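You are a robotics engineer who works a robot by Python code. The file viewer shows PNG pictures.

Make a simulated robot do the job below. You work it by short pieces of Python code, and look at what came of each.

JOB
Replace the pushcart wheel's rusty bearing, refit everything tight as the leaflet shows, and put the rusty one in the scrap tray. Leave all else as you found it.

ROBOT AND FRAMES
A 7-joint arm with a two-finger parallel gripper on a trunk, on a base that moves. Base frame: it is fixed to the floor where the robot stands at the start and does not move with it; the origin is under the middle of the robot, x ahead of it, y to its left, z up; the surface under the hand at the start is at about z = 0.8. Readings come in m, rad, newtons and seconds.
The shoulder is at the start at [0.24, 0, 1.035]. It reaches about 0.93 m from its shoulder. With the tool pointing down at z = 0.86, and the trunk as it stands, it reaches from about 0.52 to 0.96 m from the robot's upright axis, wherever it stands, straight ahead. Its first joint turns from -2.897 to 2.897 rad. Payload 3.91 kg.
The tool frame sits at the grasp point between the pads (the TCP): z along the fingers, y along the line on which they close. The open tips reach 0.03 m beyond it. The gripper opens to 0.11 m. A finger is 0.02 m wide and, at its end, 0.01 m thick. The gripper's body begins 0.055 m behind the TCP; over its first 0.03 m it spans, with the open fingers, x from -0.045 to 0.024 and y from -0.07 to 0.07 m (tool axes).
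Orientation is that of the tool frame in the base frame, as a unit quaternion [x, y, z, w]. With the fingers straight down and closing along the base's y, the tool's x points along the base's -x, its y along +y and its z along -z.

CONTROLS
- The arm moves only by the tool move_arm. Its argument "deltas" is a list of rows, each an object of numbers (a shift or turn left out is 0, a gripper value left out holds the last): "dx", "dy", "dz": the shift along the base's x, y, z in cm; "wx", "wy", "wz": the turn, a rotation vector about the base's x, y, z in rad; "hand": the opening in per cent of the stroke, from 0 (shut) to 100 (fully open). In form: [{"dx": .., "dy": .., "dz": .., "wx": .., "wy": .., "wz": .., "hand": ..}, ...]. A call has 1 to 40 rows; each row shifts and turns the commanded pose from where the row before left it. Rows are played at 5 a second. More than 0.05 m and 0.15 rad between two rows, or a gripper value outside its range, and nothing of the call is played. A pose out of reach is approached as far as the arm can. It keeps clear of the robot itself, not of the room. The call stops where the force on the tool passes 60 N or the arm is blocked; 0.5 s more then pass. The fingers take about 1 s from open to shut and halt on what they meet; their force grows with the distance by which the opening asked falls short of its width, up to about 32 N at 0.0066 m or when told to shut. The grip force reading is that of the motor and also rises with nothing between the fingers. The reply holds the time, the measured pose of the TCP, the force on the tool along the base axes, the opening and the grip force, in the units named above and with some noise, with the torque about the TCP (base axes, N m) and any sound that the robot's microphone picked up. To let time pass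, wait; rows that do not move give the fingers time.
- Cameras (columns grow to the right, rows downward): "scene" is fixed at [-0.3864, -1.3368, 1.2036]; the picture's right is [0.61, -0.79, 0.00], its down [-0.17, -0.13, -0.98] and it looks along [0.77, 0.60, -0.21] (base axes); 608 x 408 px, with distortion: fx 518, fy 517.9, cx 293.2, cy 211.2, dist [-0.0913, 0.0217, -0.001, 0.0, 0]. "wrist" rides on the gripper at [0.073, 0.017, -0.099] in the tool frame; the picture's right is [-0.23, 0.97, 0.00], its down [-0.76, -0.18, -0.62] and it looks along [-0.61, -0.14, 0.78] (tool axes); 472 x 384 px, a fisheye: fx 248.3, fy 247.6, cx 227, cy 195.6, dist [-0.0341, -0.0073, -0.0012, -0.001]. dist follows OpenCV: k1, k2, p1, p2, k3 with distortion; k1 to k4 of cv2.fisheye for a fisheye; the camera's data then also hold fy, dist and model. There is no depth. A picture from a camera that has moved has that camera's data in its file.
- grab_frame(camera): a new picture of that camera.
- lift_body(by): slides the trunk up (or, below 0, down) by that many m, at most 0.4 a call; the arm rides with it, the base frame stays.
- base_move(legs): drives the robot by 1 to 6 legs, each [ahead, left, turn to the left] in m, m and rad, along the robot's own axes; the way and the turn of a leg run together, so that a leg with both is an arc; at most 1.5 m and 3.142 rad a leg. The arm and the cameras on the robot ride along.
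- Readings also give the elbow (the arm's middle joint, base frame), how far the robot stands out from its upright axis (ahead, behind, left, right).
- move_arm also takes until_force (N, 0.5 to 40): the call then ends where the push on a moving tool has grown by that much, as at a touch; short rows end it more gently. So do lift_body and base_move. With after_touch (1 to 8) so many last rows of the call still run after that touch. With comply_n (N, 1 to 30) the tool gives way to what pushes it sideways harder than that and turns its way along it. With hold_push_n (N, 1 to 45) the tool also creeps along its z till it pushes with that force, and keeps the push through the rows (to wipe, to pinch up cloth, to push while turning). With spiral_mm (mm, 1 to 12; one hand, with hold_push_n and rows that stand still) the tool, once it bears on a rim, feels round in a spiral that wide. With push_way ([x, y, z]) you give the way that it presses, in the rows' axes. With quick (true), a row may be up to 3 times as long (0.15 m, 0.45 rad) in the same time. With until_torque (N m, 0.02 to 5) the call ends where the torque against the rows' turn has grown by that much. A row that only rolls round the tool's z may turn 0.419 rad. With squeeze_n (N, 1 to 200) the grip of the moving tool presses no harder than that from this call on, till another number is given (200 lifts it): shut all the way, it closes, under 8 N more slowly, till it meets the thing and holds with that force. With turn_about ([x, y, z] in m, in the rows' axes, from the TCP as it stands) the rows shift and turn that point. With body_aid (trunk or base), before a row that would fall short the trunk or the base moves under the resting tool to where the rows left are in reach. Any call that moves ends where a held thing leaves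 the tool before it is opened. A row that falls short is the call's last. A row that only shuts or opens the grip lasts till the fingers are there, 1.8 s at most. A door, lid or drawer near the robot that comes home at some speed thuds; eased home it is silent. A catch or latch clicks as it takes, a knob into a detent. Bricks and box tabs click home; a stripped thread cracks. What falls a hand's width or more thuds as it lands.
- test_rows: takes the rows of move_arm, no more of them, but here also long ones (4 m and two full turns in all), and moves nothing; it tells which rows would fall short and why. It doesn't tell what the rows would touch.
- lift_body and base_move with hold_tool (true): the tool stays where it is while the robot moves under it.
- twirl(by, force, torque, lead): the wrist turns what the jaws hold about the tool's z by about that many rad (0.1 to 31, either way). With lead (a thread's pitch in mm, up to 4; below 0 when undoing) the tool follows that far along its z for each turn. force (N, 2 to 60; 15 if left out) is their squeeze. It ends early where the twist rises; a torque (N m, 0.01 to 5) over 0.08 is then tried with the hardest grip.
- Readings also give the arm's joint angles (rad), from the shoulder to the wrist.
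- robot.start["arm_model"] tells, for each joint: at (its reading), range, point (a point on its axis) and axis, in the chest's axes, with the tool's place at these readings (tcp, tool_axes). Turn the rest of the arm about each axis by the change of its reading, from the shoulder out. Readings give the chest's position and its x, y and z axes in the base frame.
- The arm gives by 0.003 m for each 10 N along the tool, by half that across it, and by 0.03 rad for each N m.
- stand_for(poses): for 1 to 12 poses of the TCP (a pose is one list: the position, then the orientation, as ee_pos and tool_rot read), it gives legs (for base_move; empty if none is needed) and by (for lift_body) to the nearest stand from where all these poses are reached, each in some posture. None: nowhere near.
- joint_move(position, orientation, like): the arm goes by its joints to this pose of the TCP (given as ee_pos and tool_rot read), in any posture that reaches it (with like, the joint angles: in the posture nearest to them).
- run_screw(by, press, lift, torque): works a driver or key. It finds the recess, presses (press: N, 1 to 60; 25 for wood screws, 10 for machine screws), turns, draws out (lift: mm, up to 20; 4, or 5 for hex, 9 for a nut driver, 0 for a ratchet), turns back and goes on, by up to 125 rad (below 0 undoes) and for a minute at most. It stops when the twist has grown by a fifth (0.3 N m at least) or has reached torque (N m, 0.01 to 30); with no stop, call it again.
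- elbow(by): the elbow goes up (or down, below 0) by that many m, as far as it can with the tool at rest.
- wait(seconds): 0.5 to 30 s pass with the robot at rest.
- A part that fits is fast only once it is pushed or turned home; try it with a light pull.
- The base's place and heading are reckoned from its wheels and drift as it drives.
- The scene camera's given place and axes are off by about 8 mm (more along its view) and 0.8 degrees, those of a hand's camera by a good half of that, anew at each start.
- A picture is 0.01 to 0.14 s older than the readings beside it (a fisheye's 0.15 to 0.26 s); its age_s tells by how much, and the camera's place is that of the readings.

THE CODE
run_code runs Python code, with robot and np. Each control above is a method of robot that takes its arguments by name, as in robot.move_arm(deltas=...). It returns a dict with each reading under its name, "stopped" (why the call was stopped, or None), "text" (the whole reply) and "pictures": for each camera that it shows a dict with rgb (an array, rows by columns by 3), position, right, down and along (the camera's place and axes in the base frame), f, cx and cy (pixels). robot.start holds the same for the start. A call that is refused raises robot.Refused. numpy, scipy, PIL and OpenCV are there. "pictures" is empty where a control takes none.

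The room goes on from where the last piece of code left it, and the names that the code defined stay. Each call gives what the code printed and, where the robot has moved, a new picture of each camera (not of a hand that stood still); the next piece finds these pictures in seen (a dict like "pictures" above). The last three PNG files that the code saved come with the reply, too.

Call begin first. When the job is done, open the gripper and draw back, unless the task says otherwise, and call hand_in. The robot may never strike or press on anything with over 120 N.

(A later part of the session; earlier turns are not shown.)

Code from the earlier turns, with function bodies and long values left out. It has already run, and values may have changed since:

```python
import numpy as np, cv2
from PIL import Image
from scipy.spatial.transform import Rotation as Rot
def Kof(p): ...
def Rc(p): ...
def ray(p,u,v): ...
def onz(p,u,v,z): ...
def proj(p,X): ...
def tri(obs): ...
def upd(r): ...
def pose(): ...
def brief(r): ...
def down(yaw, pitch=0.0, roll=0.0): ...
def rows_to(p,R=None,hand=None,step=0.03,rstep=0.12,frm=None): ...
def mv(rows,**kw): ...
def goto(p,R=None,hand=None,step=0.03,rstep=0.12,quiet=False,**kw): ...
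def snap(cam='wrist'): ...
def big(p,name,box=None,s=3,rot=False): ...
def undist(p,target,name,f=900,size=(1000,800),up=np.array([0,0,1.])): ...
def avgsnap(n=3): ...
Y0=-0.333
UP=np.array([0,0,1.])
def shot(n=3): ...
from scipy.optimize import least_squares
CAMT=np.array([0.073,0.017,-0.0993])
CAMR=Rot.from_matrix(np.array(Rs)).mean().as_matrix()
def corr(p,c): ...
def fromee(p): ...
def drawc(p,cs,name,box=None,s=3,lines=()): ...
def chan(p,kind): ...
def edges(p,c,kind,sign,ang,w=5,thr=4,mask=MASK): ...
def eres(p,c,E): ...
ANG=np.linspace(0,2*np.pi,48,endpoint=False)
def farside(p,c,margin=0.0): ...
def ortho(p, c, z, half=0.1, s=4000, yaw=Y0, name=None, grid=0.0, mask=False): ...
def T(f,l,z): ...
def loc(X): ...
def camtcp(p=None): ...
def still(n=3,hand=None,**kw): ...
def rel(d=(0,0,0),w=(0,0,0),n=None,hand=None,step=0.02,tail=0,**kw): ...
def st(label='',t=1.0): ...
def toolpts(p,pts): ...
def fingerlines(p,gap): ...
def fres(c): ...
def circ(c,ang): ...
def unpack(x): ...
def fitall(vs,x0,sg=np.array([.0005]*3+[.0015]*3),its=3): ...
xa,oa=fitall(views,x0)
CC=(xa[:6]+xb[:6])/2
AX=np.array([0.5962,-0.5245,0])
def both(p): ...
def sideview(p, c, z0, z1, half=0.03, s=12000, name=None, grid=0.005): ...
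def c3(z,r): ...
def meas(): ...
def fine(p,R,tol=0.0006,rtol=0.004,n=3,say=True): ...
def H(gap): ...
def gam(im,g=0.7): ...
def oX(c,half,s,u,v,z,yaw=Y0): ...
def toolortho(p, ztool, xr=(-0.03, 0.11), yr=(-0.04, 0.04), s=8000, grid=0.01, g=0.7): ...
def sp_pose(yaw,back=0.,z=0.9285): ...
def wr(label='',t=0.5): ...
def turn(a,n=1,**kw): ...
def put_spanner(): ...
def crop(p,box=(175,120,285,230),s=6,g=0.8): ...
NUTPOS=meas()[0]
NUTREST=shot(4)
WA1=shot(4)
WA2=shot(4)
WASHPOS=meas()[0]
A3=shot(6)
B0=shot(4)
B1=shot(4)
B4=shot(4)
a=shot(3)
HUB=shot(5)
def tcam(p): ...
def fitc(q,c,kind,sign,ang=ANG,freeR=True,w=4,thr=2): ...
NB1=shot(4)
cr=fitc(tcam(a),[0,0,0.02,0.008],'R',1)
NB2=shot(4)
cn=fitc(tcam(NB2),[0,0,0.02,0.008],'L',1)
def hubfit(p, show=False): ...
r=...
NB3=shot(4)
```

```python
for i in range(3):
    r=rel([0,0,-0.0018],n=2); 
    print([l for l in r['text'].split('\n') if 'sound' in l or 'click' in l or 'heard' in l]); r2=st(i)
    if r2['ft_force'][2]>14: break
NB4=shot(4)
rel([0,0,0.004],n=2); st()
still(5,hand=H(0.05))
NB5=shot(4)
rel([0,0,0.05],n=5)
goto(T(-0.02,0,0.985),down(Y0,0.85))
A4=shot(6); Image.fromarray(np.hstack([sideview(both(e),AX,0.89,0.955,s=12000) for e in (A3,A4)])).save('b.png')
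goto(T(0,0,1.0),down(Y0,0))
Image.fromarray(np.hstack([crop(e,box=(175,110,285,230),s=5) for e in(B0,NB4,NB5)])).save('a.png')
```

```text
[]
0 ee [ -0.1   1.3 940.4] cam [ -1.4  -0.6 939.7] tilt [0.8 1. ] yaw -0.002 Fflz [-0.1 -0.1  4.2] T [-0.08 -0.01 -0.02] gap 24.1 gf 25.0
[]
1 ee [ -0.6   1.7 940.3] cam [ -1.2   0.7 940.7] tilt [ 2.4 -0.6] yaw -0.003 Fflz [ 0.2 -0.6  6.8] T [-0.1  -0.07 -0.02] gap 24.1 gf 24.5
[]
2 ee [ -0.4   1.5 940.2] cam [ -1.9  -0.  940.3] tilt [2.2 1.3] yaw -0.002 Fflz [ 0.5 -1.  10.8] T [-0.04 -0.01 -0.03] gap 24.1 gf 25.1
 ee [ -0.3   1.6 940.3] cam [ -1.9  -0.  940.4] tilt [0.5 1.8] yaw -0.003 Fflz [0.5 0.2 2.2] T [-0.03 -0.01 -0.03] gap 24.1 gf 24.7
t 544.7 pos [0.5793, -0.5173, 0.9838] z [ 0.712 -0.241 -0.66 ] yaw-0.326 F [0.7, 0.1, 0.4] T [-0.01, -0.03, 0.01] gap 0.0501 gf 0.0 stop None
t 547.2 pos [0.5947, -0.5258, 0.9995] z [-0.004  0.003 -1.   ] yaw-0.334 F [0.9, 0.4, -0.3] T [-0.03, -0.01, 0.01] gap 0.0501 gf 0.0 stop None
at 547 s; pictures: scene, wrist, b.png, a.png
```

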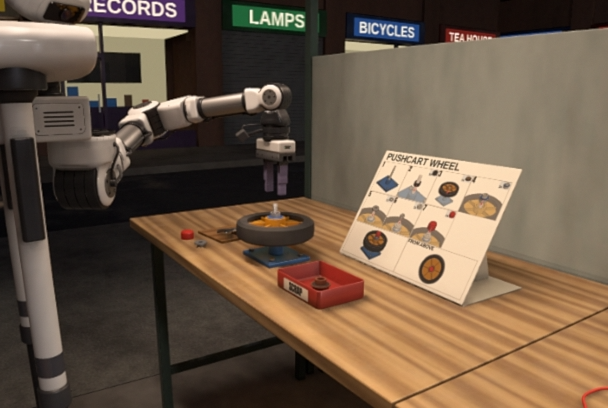

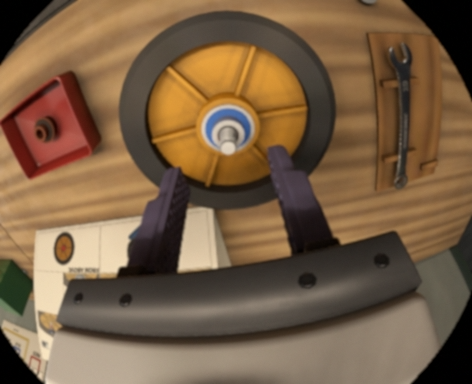

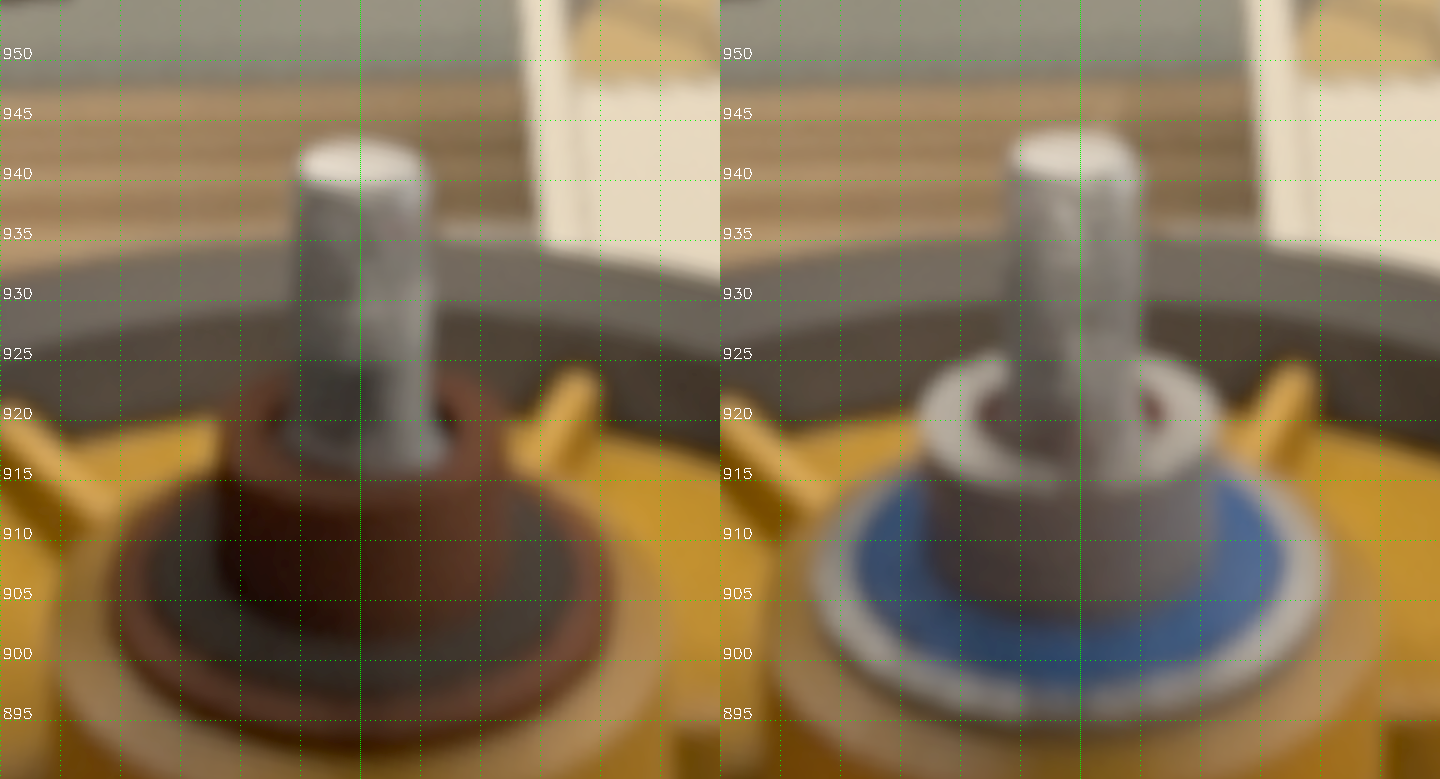

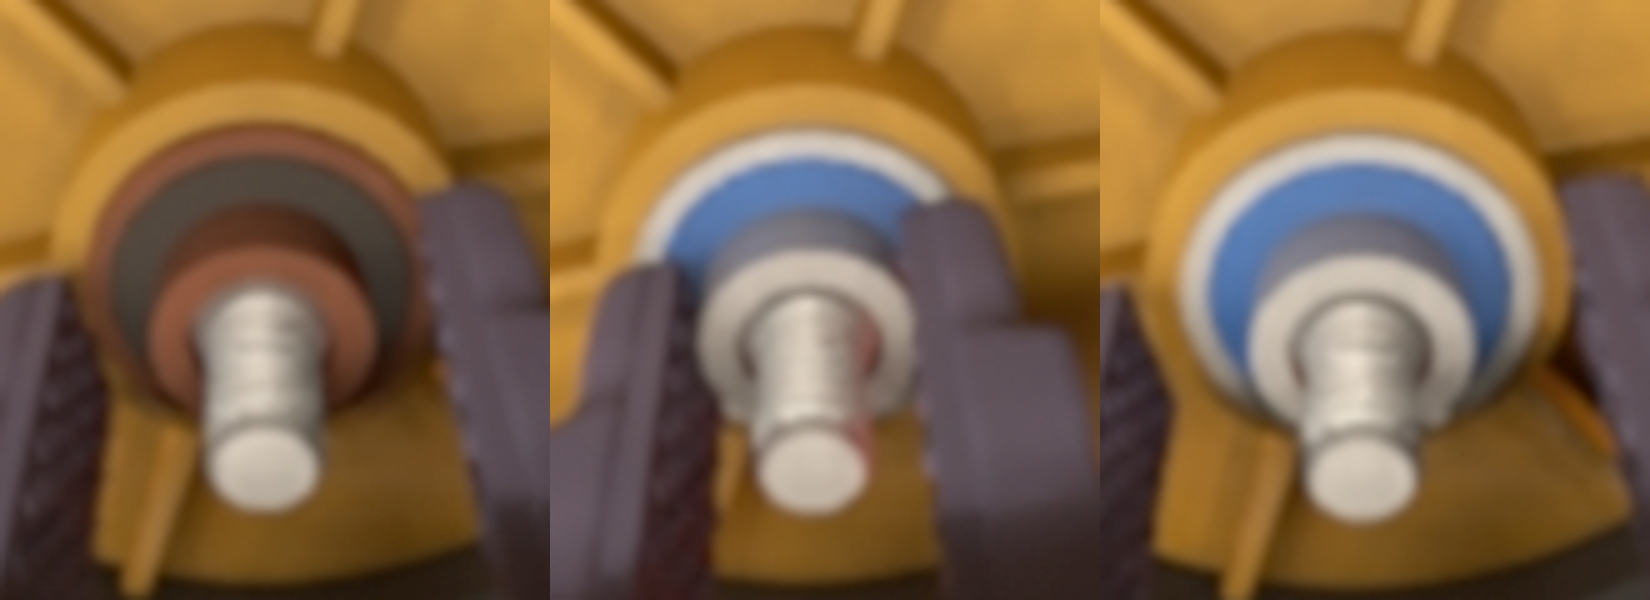

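```python
C=unpack(xa)
def maskfor(gap,p):
    M=np.ones((384,472),np.uint8); q=tcam(p)
    for s in(1,-1):
        pts=[[x,s*(gap/2+y),z] for x in(-0.012,0.012) for y in(-0.002,0.022) for z in(-0.04,0.032)]
        cv2.fillConvexPoly(M,cv2.convexHull(np.round(proj(q,pts)).astype(np.int32)),0)
    cv2.fillPoly(M,[np.array([[40,384],[55,275],[415,222],[472,300],[472,384]])],0)
    return M
def wheelpose(p,gap,side=False):
    q0=both(p);M=maskfor(gap,p)
    cs={'tyre':(C['tyre'],'R',1),'web':(C['web'],'R',-1),'inner':(C['inner'],'R',-1),'axle':([AX[0],AX[1],0.9413,0.0053],'B',-1)}
    x=np.zeros(6);A_=np.linspace(0,2*np.pi,120,endpoint=False)
    def cam(x):
        q=corr(q0,np.r_[0,0,0,x[3:]]);q['position']=q['position']+x[:3];return q
    for it in range(3):
        q=cam(x);obs=[]
        for k,(c,kind,sg) in cs.items():
            o=q['position'][:2]-np.array(c[:2]);d=o[0]*np.cos(A_)+o[1]*np.sin(A_)
            a_={'tyre':A_[d<c[3]-0.01],'web':A_[d<c[3]-0.04],'inner':A_[d>c[3]+0.004],'axle':A_[d<0.02][::2]}[k]
            if len(a_): obs.append((c,edges(q,c,kind,sg,a_,3,mask=M if k!='axle' else None)))
        s=least_squares(lambda x:np.concatenate([eres(cam(x),c,E)/0.3 for c,E in obs if len(E)]+[x[:3]/0.001,x[3:]/0.002]),x,loss='soft_l1',x_scale=1e-3);x=s.x
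    return cam(x),x
for nm,p,g in(('B0',B0,.04),('B1',B1,.0245),('NB3',NB3,.024),('NB4',NB4,.024),('NB5',NB5,.05)):
    q,x=wheelpose(p,g); print(nm,np.round(loc(q['position'])*1000,2),np.round(x*1000,1))
def zfit(q,r,z0,kind,sg,a_):
    z=z0
    for it in range(3):
        E=edges(q,[AX[0],AX[1],z,r],kind,sg,a_,2.5,thr=1,mask=None)
        z=least_squares(lambda x:eres(q,[AX[0],AX[1],x[0],r],E),[z],x_scale=1e-3,loss='soft_l1').x[0]
    return round(z*1000,2),len(E)
ims=[]
for p,g in((A3,.045),(A4,.05)):
    q,x=wheelpose(p,g);print(np.round(x*1000,1)); ims.append(sideview(q,AX,0.885,0.95,s=13000))
Image.fromarray(np.hstack(ims)).save('a.png')
import matplotlib; matplotlib.use('Agg'); import matplotlib.pyplot as plt
fig,ax=plt.subplots(2,1,figsize=(12,8))
for a_,(p,g) in zip(ax,((A3,.045),(A4,.05))):
    q,x=wheelpose(p,g); im=sideview(q,AX,0.88,0.95,s=13000,grid=0); zz=950-np.arange(im.shape[0])/13
    for ch,cn in enumerate('rgb'): a_.plot(zz,im[:,360:420,ch].mean(1),cn)
    a_.set_xticks(np.arange(880,951,2),minor=True);a_.grid(which='both')
plt.savefig('b.png')
```

```text
B0 [ -74.27   17.8  1033.58] [ 1.5  0.3  1.7  5.  -6.4 -3.2]
B1 [ -74.12   18.28 1033.69] [ 1.2 -0.1  2.3  5.  -4.5 -2.2]
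NB3 [ -74.72   17.58 1034.45] [ 0.9 -0.7  0.9  3.9 -3.3 -1.5]
NB4 [ -75.31   18.11 1033.88] [ 1.2 -0.9  1.2  5.2 -5.2 -1.8]
NB5 [ -75.24   18.12 1032.76] [ 2.   0.7  1.2  3.6 -4.3 -3.2]
[-0.5 -0.2 -0.1  2.2 -0.8 -1.6]
[-1.2 -0.5 -0.7  2.3 -1.1 -1.9]
Traceback (most recent call last):
  File "code50", line 35, in <module>
    import matplotlib; matplotlib.use('Agg'); import matplotlib.pyplot as plt
    ^^^^^^^^^^^^^^^^^
ModuleNotFoundError: No module named 'matplotlib'
at 547 s; pictures: a.png
```

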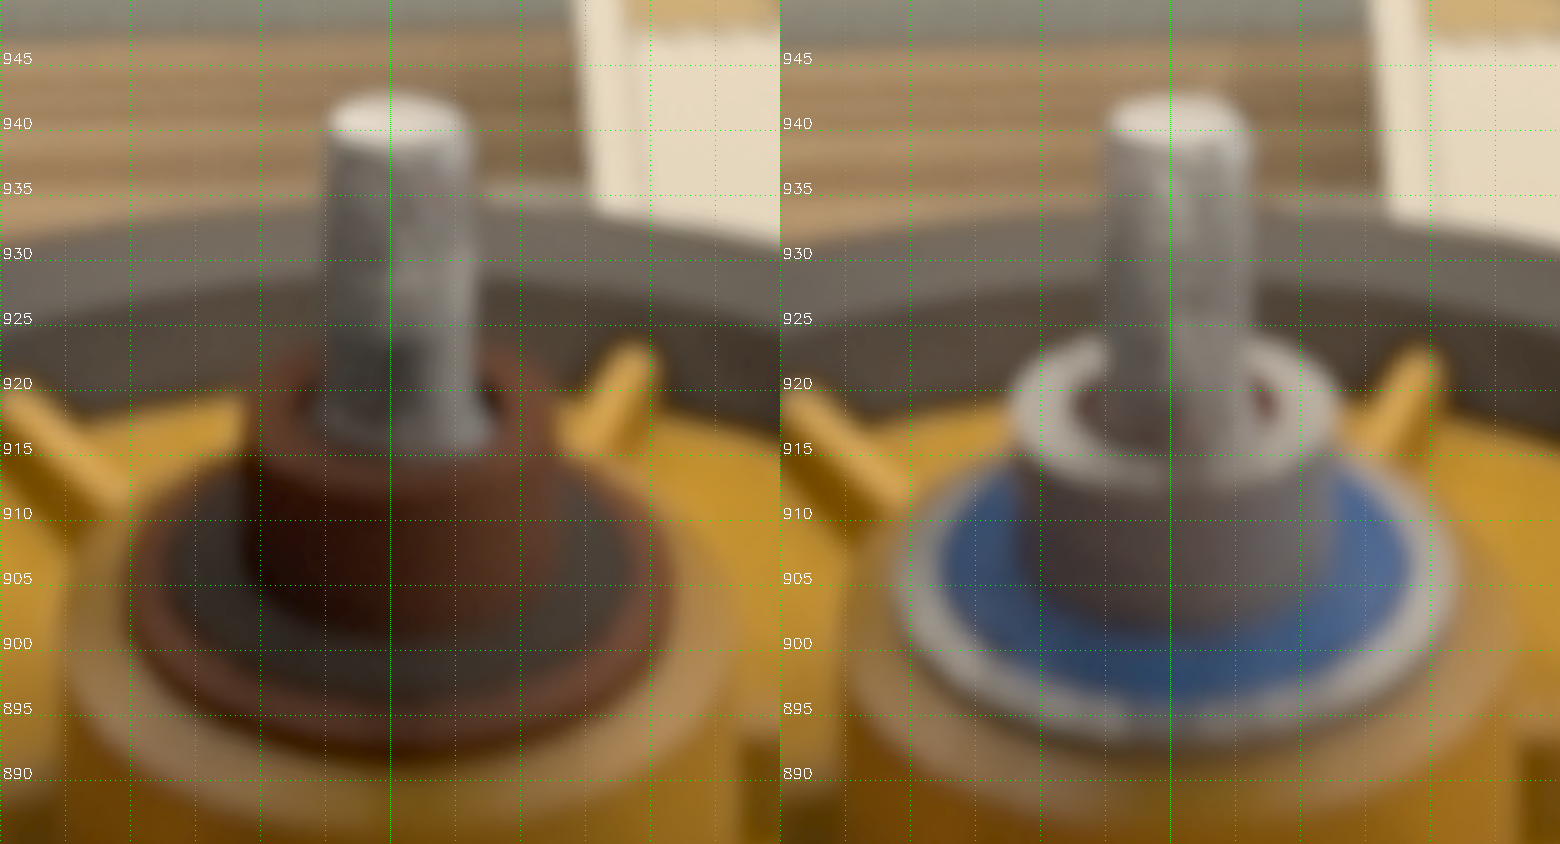

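```python
goto(T(-0.12,0.20,1.0),down(Y0),hand=H(0.052))
goto(np.r_[WASHPOS[:2],0.86],down(Y0))
fine(np.r_[WASHPOS[:2],0.85],down(Y0))
rel([0,0,-0.012],n=4,until_force=4)
fine(np.r_[WASHPOS[:2],0.8375],down(Y0))
a=shot(4)
def washfit(p,z=0.0235):
    return fitc(tcam(p),[0,0,z,0.018],'B',-1,np.r_[np.linspace(-1.1,1.1,24)],freeR=False),fitc(tcam(p),[0,0,z,0.0065],'B',1)
print(washfit(WA2),washfit(a),sep='\n')
r=still(6,hand=0,squeeze_n=15); st('grip')
rel([0,0,0.02],n=4); b=shot(4); print(washfit(b))
goto(T(-0.12,0.20,1.0),down(Y0))
goto(T(0,0,1.0),down(Y0))
fine(T(0,0,0.99),down(Y0))
c=shot(4); print(washfit(c))
Image.fromarray(np.hstack([crop(e,box=(175,90,285,220),s=5) for e in(a,b,c)])).save('a.png')
```

```text
t 549.2 pos [0.5494, -0.2965, 1.0008] z [ 0.001 -0.006 -1.   ] yaw-0.334 F [0.2, 0.3, -0.8] T [0.0, 0.01, -0.01] gap 0.0522 gf 0.0 stop None
t 550.5 pos [0.546, -0.2955, 0.8591] z [-0.001 -0.004 -1.   ] yaw-0.334 F [-0.2, 0.9, 0.3] T [0.02, -0.05, 0.02] gap 0.0522 gf 0.0 stop None
fine ee [-119.3  199.3  848.7] cam [-122.1  198.6  850.7] tilt [-5.5 -0.6] yaw 0.001 Fflz [-0.4  0.6 -0.6] T [0.01 0.   0.02] gap 52.2 gf 0.0
fine ee [-121.6  200.1  838.9] cam [-122.2  200.1  837.7] tilt [-1.8  7.4] yaw 0.001 Fflz [-0.1 -1.1 -0.9] T [-0.02  0.02  0.02] gap 52.2 gf 0.0
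((array([0.0014, 0.0001, 0.0235, 0.018 ]), 24, np.float64(0.13324618584683556)), (array([0.0018, 0.0002, 0.0235, 0.0061]), 48, np.float64(0.08352470385106711)))
((array([ 0.0013, -0.0004,  0.0235,  0.018 ]), 24, np.float64(0.08272175954303258)), (array([ 0.0017, -0.0006,  0.0235,  0.006 ]), 48, np.float64(0.13672984482619788)))
grip ee [-122.1  199.5  837.4] cam [-122.4  200.1  838.7] tilt [1.2 8.3] yaw 0.001 Fflz [-1.  -0.4  0.5] T [-0.01  0.01  0.04] gap 35.0 gf 15.0
((array([0.0008, 0.0004, 0.0235, 0.018 ]), 24, np.float64(0.06210059831105355)), (array([0.0012, 0.0002, 0.0235, 0.0061]), 48, np.float64(0.051292206289904725)))
t 566.2 pos [0.551, -0.2959, 1.0008] z [-0.006  0.001 -1.   ] yaw-0.332 F [-0.5, -0.7, -0.1] T [0.02, 0.01, 0.03] gap 0.035 gf 15.3 stop None
t 568.2 pos [0.5945, -0.5221, 0.9986] z [-0.001 -0.004 -1.   ] yaw-0.332 F [-0.9, -1.3, -0.1] T [0.0, 0.0, 0.01] gap 0.035 gf 15.0 stop None
fine ee [  0.3  -0.8 990.8] cam [ -1.6  -1.  990.2] tilt [-0.5  7.4] yaw -0.002 Fflz [-0.2 -1.1  0.6] T [ 0.01 -0.01  0.02] gap 35.0 gf 15.5
((array([0.0008, 0.0002, 0.0235, 0.018 ]), 24, np.float64(0.13684555707618382)), (array([0.0013, 0.0002, 0.0235, 0.006 ]), 48, np.float64(0.05993193870209887)))
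at 572 s; pictures: scene, wrist, a.png
```

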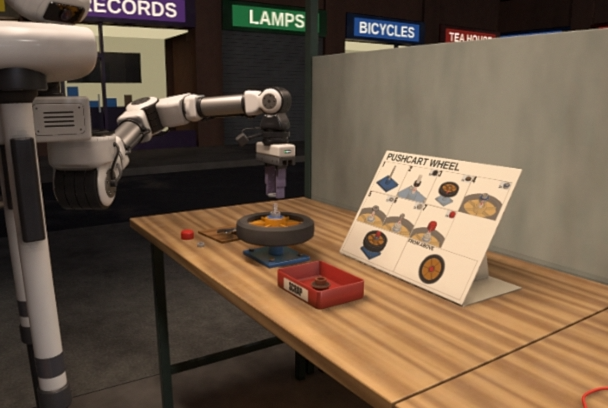

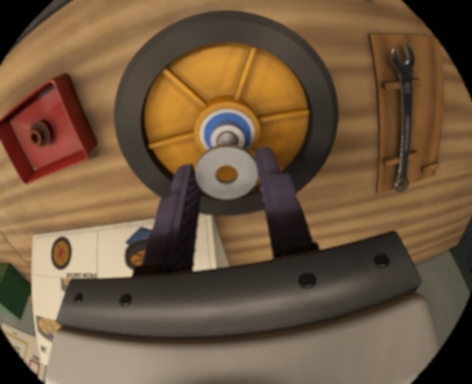

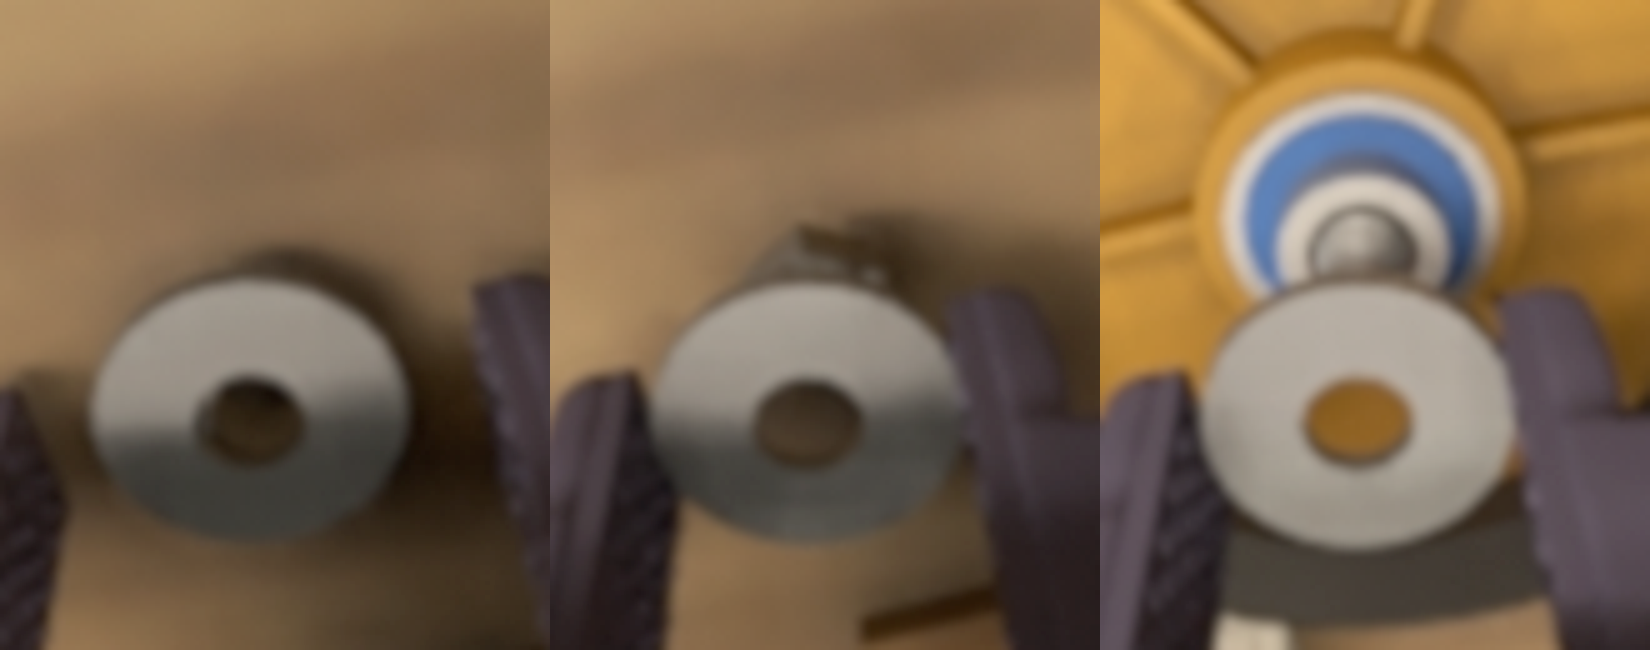

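```python
AS=np.linspace(-1.35,1.35,36)
print('ref',fitc(tcam(NB5),[0,0,0.032,0.018],'blue',-1,np.linspace(-2,2,40)),fitc(tcam(NB5),[0,0,0.032,0.018],'blue',-1,AS),fitc(tcam(NB5),[0,0,0.0195,0.008],'L',1,AS),fitc(tcam(NB5),[0,0,-0.002,0.0055],'L',-1))
def axle_in_tool(p,r=0.0181):
    pm=(p['ee']+camtcp(p)[0])/2; R=Rot.from_quat([camtcp(p)[1].as_quat(),p['q']]).mean()
    z=pm[2]-0.9078
    c,n,m=fitc(tcam(p),[0.001,0,z,r],'blue',-1,AS,freeR=False)
    X=np.array([c[0],c[1],z]); u=R.inv().apply(UP)
    return X,u,R,pm
def axle_at(p,zt):
    X,u,R,pm=axle_in_tool(p); return X+u*(zt-X[2])/u[2],R
def servo(target,zt,ztcp,n=5,tol=0.0003):
    for i in range(n):
        p=shot(3); X,R=axle_at(p,zt); e=X[:2]-np.array(target); pm,_=meas()
        print('axle in tool',np.round(X*1000,2),'z %.1f'%(pm[2]*1000),'tilt',np.round(R.apply([0,0,1])[:2]*1000,1))
        if np.linalg.norm(e)<tol and abs(pm[2]-ztcp)<0.0015: break
        if i==n-1: break
        d=R.apply(np.r_[e,0])*0.8; d[2]=(ztcp-pm[2])*0.8 if abs(pm[2]-ztcp)>0.001 else 0
        w=(down(Y0)*R.inv()).as_rotvec(); w[2]=0
        rel(d,w*0.6 if np.linalg.norm(w)>0.005 else (0,0,0),tail=1)
    return p
print('check on NB4 (bearing held on axle; expect 0.7,0.3)',axle_at(NB4,0.03)[0])
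goto(T(0,0,0.976),down(Y0),step=0.005)
p=servo([0.001,0.0002],0.0275,0.974)
Image.fromarray(crop(p,box=(175,90,285,220),s=7)).save('a.png')
```

```text
ref (array([-0.0005,  0.    ,  0.032 ,  0.0179]), 39, np.float64(0.05703668102729996)) (array([-0.0005,  0.0001,  0.032 ,  0.0179]), 36, np.float64(0.06929708377312899)) (array([0.0004, 0.0002, 0.0195, 0.008 ]), 36, np.float64(0.07687081780464193)) (array([ 0.0001,  0.0001, -0.002 ,  0.005 ]), 48, np.float64(0.08396414761108399))
check on NB4 (bearing held on axle; expect 0.7,0.3) [-0.0003 -0.      0.03  ]
t 573.1 pos [0.596, -0.5244, 0.9743] z [-0.008  0.001 -1.   ] yaw-0.334 F [-0.7, -1.4, -1.2] T [0.01, 0.02, -0.04] gap 0.035 gf 15.8 stop None
axle in tool [-0.5   0.88 27.5 ] z 974.9 tilt [-6.2  1.3]
axle in tool [ 0.38  0.81 27.5 ] z 974.8 tilt [ 0.7 -5.2]
axle in tool [ 1.05  0.03 27.5 ] z 974.4 tilt [-0.5 -4.7]
at 576 s; pictures: scene, wrist, a.png
```

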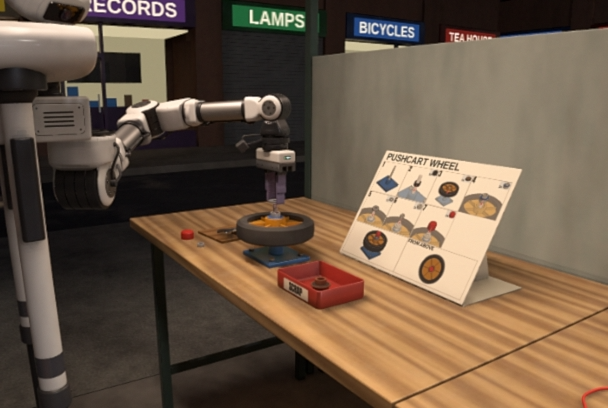

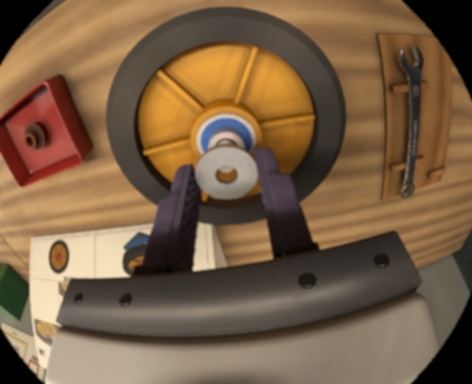

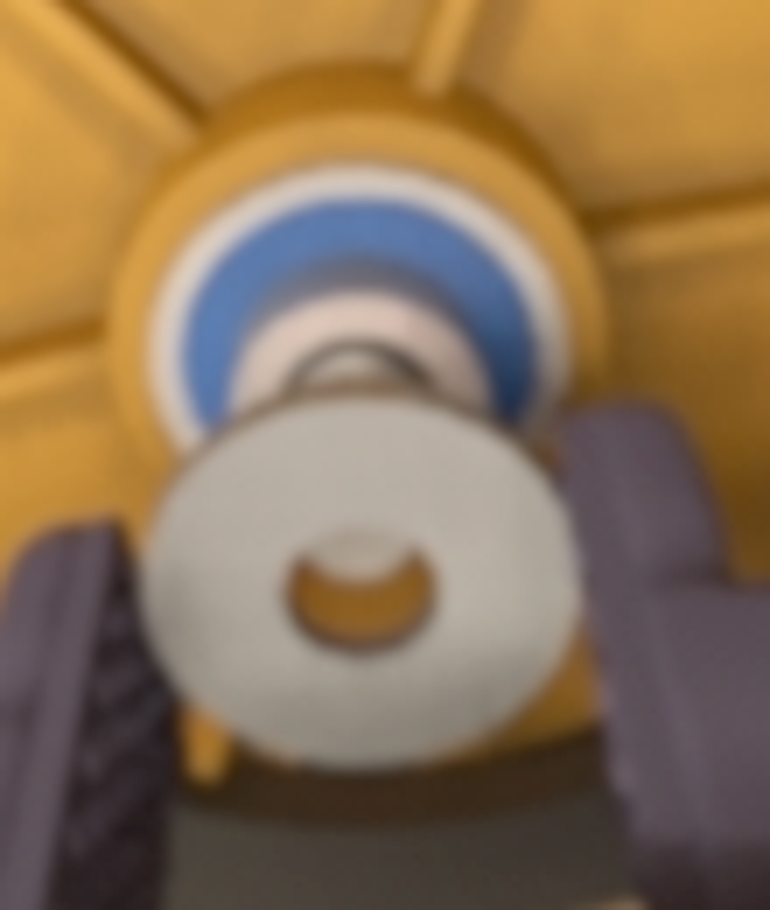

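```python
zt=meas()[0][2]-0.9413
c=fitc(tcam(p),[0.0015,0,zt,0.0051],'B',-1,np.linspace(np.pi-0.9,np.pi+0.9,16),freeR=False,w=3);print(zt,c)
e=c[0][:2]-[0.0011,0.0002]; print(e)
pm,R=meas()
if np.linalg.norm(e)>0.0004: rel(R.apply(np.r_[e*0.7,0]),tail=1)
r=rel([0,0,-0.012],n=12,until_force=1.8);print(r['stopped']); st()
a=shot(3)
if not r['stopped']:
    r=rel([0,0,-0.02],n=16,until_force=2.5);print(r['stopped']); st()
b=shot(3)
Image.fromarray(np.hstack([crop(e,box=(175,110,285,230),s=5) for e in(a,b,WA1)])).save('a.png')
```

```text
0.03314992353639368 (array([ 0.0016, -0.    ,  0.0331,  0.0051]), 16, np.float64(0.04613582542539778))
[ 0.0005 -0.0002]
None
 ee [ -0.5   0.2 962.6] cam [  0.1  -0.3 962.6] tilt [ 2.7 -4.4] yaw -0.000 Fflz [-0.5 -0.5  0.1] T [ 0.02 -0.02 -0.01] gap 35.0 gf 15.2
stopped in row 15: the force on the tool changed by as much as was asked; the commanded pose now lies on the row's line, as far along as the tool got
 ee [  0.5   1.1 947.9] cam [ -0.3  -1.4 947.7] tilt [ 2.4 -4.1] yaw 0.000 Fflz [-0.2  0.8  0.2] T [-0.    0.03  0.02] gap 35.0 gf 15.6
at 586 s; pictures: scene, wrist, a.png
```

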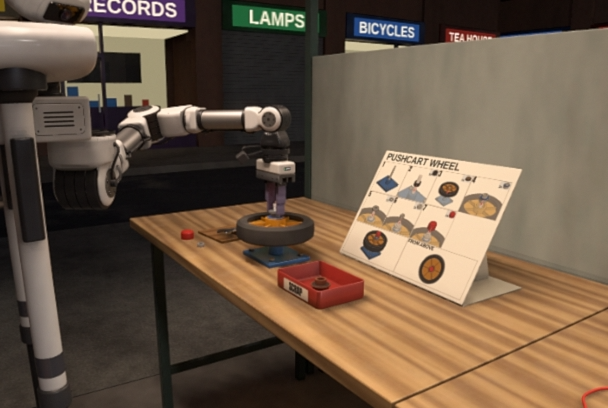

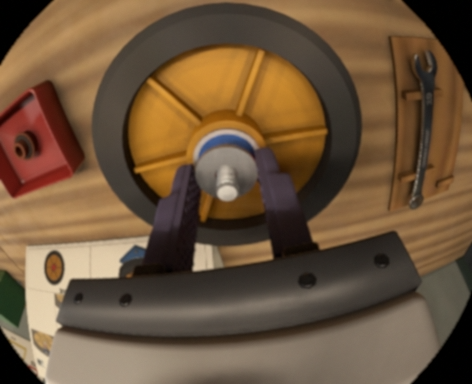

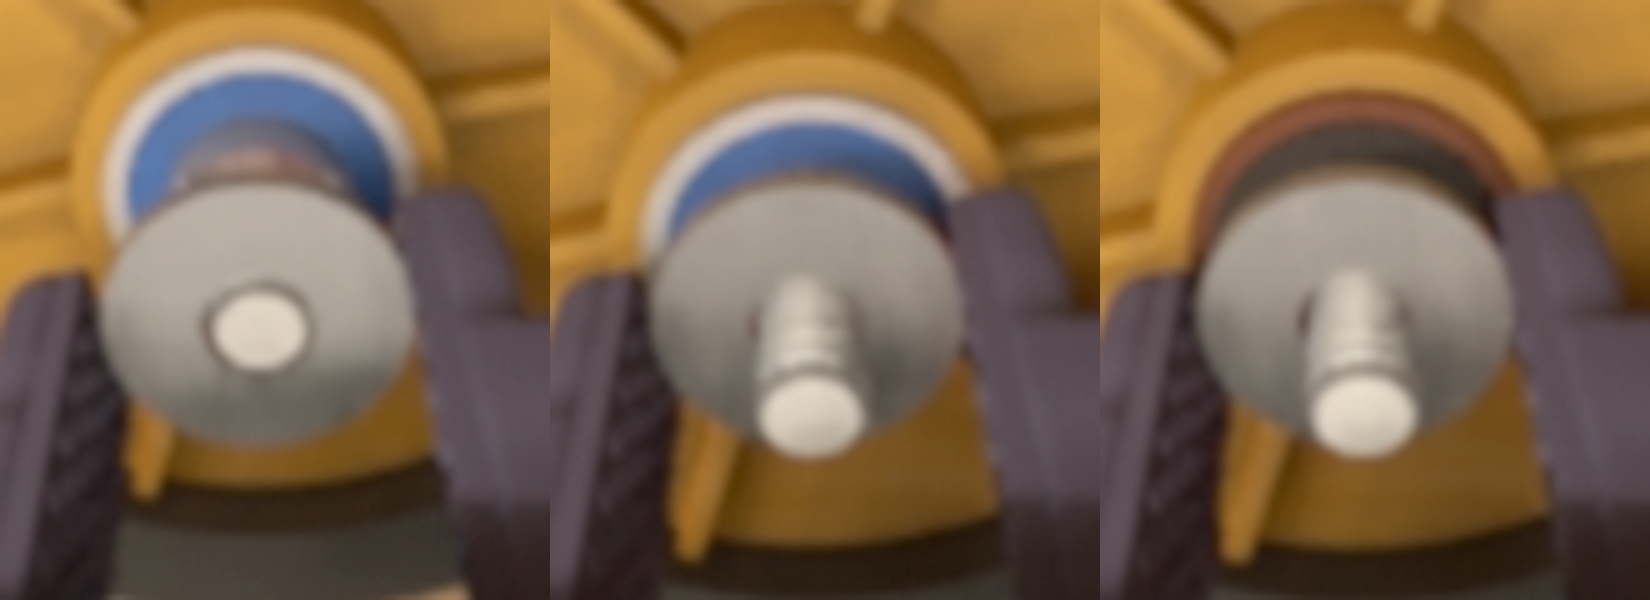

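```python
still(5,hand=H(0.052)); WSEAT=shot(4)
rel([0,0,0.055],n=5)
goto(T(-0.12,0.20,1.0),down(Y0),hand=H(0.036))
goto(np.r_[NUTPOS[:2],0.86],down(Y0))
fine(np.r_[NUTPOS[:2],0.845],down(Y0))
rel([0,0,-0.012],n=4,until_force=4)
fine(np.r_[NUTPOS[:2],0.832],down(Y0))
a=shot(4)
def nutfit(p,z): return fitc(tcam(p),[0.001,0,z,0.0058],'L',1,w=3,thr=1)
print(nutfit(NUTREST,0.020),nutfit(a,meas()[0][2]-0.81))
Image.fromarray(np.hstack([toolortho(e,z,xr=(-0.025,0.025),yr=(-0.025,0.025),s=14000,grid=0.005) for e,z in((NUTREST,0.02),(a,0.022))])).save('a.png')
```

```text
t 591.1 pos [0.5465, -0.2967, 1.0007] z [ 0.002 -0.002 -1.   ] yaw-0.336 F [0.2, 0.5, -0.2] T [-0.04, 0.01, 0.01] gap 0.0359 gf 0.2 stop None
t 592.5 pos [0.5494, -0.2951, 0.8576] z [ 0.002 -0.    -1.   ] yaw-0.336 F [-0.5, -0.3, 0.4] T [0.0, -0.04, 0.02] gap 0.0359 gf 0.2 stop None
fine ee [-119.   200.7  844.3] cam [-120.5  200.5  843.9] tilt [-1.4  0.4] yaw 0.006 Fflz [-0.1  0.2 -0.4] T [-0.03  0.02  0.01] gap 35.9 gf 0.0
fine ee [-118.1  202.1  832.2] cam [-120.3  200.   832. ] tilt [-1.4 -0. ] yaw 0.003 Fflz [ 0.4 -0.4  0.1] T [0.01 0.03 0.04] gap 35.9 gf 0.2
(array([0.0027, 0.0004, 0.02  , 0.0058]), 48, np.float64(0.07375651115839868)) (array([ 0.0023, -0.0002,  0.0221,  0.0059]), 48, np.float64(0.0781554975553949))
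at 602 s; pictures: scene, wrist, a.png
```

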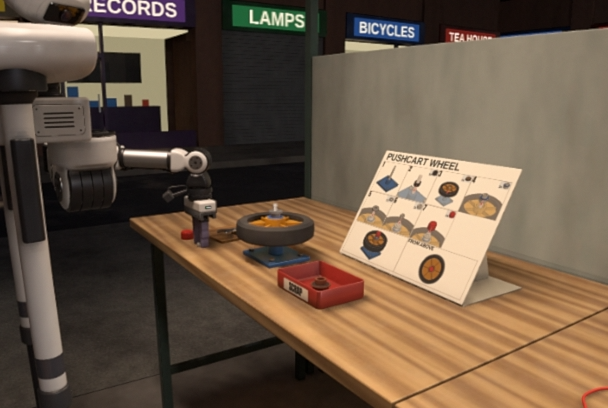

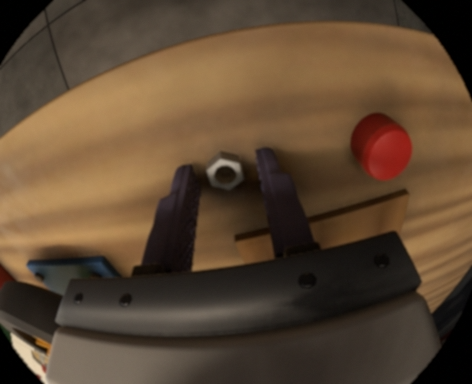

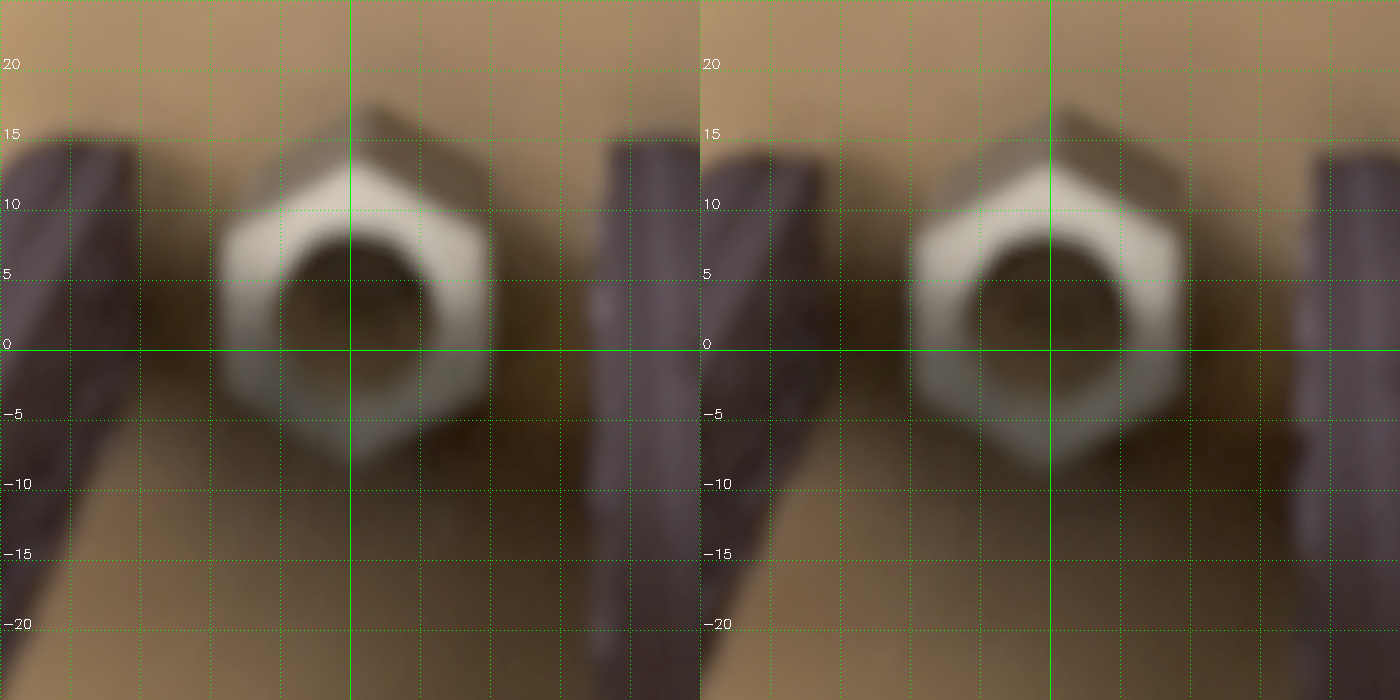

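```python
for i in range(4):
    pm,R=meas(); c=nutfit(a,pm[2]-0.81)[0]; e=c[:2]-[0.0005,0.0002]; print(np.round(c*1000,2),round(pm[2]*1000,1))
    if np.linalg.norm(e)<0.0005: break
    d=R.apply(np.r_[e*0.8,0]); d[2]=0; rel(d,tail=1); a=shot(3)
st()
zg=meas()[0][2]
r=still(6,hand=0,squeeze_n=20); st('grip')
rel([0,0,0.02],n=4); b=shot(4); cN=nutfit(b,zg-0.81)[0]; print(cN)
goto(T(-0.12,0.20,1.0),down(Y0))
goto(T(0,0,1.0),down(Y0))
fine(T(0,0,0.985),down(Y0))
c=shot(4); print(nutfit(c,zg-0.81))
Image.fromarray(np.hstack([crop(e,box=(175,90,285,220),s=5) for e in(a,b,c)])).save('a.png')
```

```text
[ 2.33 -0.24 22.1   5.89] 832.1
[ 1.44  0.43 22.63  5.91] 832.6
[ 1.1   0.07 21.88  5.87] 831.9
[-0.29  0.37 20.94  5.81] 830.9
 ee [-120.4  200.8  831.6] cam [-122.6  198.9  833.1] tilt [0.4 0.2] yaw 0.004 Fflz [-0.4  0.6 -0.5] T [-0.01 -0.    0.03] gap 35.9 gf 0.0
grip ee [-120.8  200.9  831.7] cam [-122.8  200.4  831.9] tilt [ 5.1 -3.7] yaw 0.003 Fflz [-0.   0.7  0.3] T [-0.01 -0.    0.  ] gap 18.2 gf 17.8
[-0.0005  0.0001  0.0224  0.006 ]
t 613.1 pos [0.546, -0.2957, 0.9992] z [-0.001  0.004 -1.   ] yaw-0.338 F [0.5, -2.1, -0.1] T [0.0, -0.02, -0.01] gap 0.0182 gf 17.8 stop None
t 615.2 pos [0.5976, -0.5251, 1.001] z [ 0.002 -0.    -1.   ] yaw-0.327 F [-0.6, 0.6, 0.0] T [-0.02, -0.01, 0.02] gap 0.0182 gf 18.3 stop None
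fine ee [ -0.9  -0.1 985.2] cam [  0.1  -1.9 985.3] tilt [ 3.9 -2.7] yaw 0.004 Fflz [ 0.1  0.4 -0.8] T [0.03 0.01 0.02] gap 18.2 gf 17.9
(array([-0.0004,  0.0002,  0.0224,  0.006 ]), 48, np.float64(0.08345641090895417))
at 619 s; pictures: scene, wrist, a.png
```

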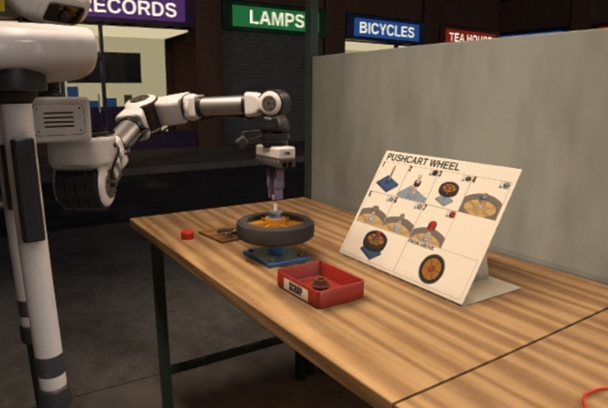

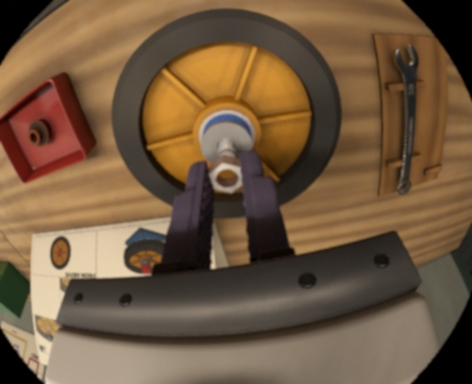

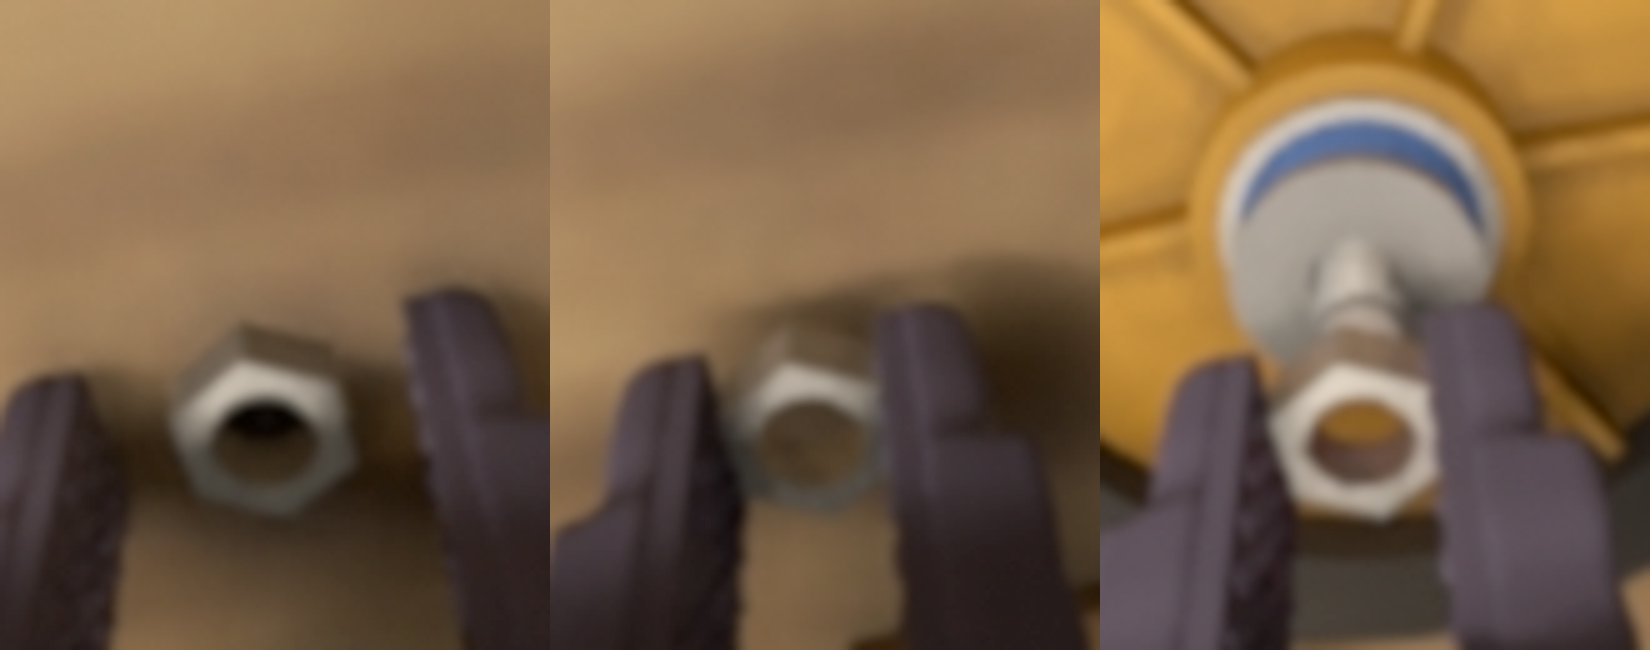

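```python
AS=np.linspace(-0.95,0.95,30)
goto(T(0,0,0.978),down(Y0),step=0.005)
p=servo([-0.0009,0.0001],0.032,0.9765,n=6)
r=rel([0,0,-0.02],n=20,until_force=2.5);print(r['stopped']); st()
a=shot(4)
Image.fromarray(np.hstack([crop(e,box=(175,110,285,230),s=6) for e in(p,a)])).save('a.png')
```

```text
t 620.2 pos [0.599, -0.5243, 0.9779] z [ 0.002 -0.002 -1.   ] yaw-0.340 F [-0.2, -0.2, 0.1] T [0.0, -0.03, 0.03] gap 0.0182 gf 17.8 stop None
axle in tool [ 2.45  0.26 32.  ] z 978.0 tilt [ 1.  -1.9]
axle in tool [-0.11  0.92 32.  ] z 976.4 tilt [ 1.6 -3.3]
axle in tool [-1.28  0.06 32.  ] z 976.0 tilt [ 2.2 -3. ]
axle in tool [-1.25  0.   32.  ] z 976.0 tilt [ 2.3 -3. ]
axle in tool [-1.24  0.03 32.  ] z 976.0 tilt [ 2.3 -3. ]
axle in tool [-1.24  0.01 32.  ] z 976.0 tilt [ 2.3 -3. ]
stopped in row 16: the force on the tool changed by as much as was asked; the commanded pose now lies on the row's line, as far along as the tool got
 ee [ -1.9   0.9 963.3] cam [ -2.1   0.4 963.9] tilt [ 2.7 -1.8] yaw -0.006 Fflz [-0.2 -0.4  0.8] T [0.03 0.01 0.01] gap 18.2 gf 18.5
at 631 s; pictures: scene, wrist, a.png
```

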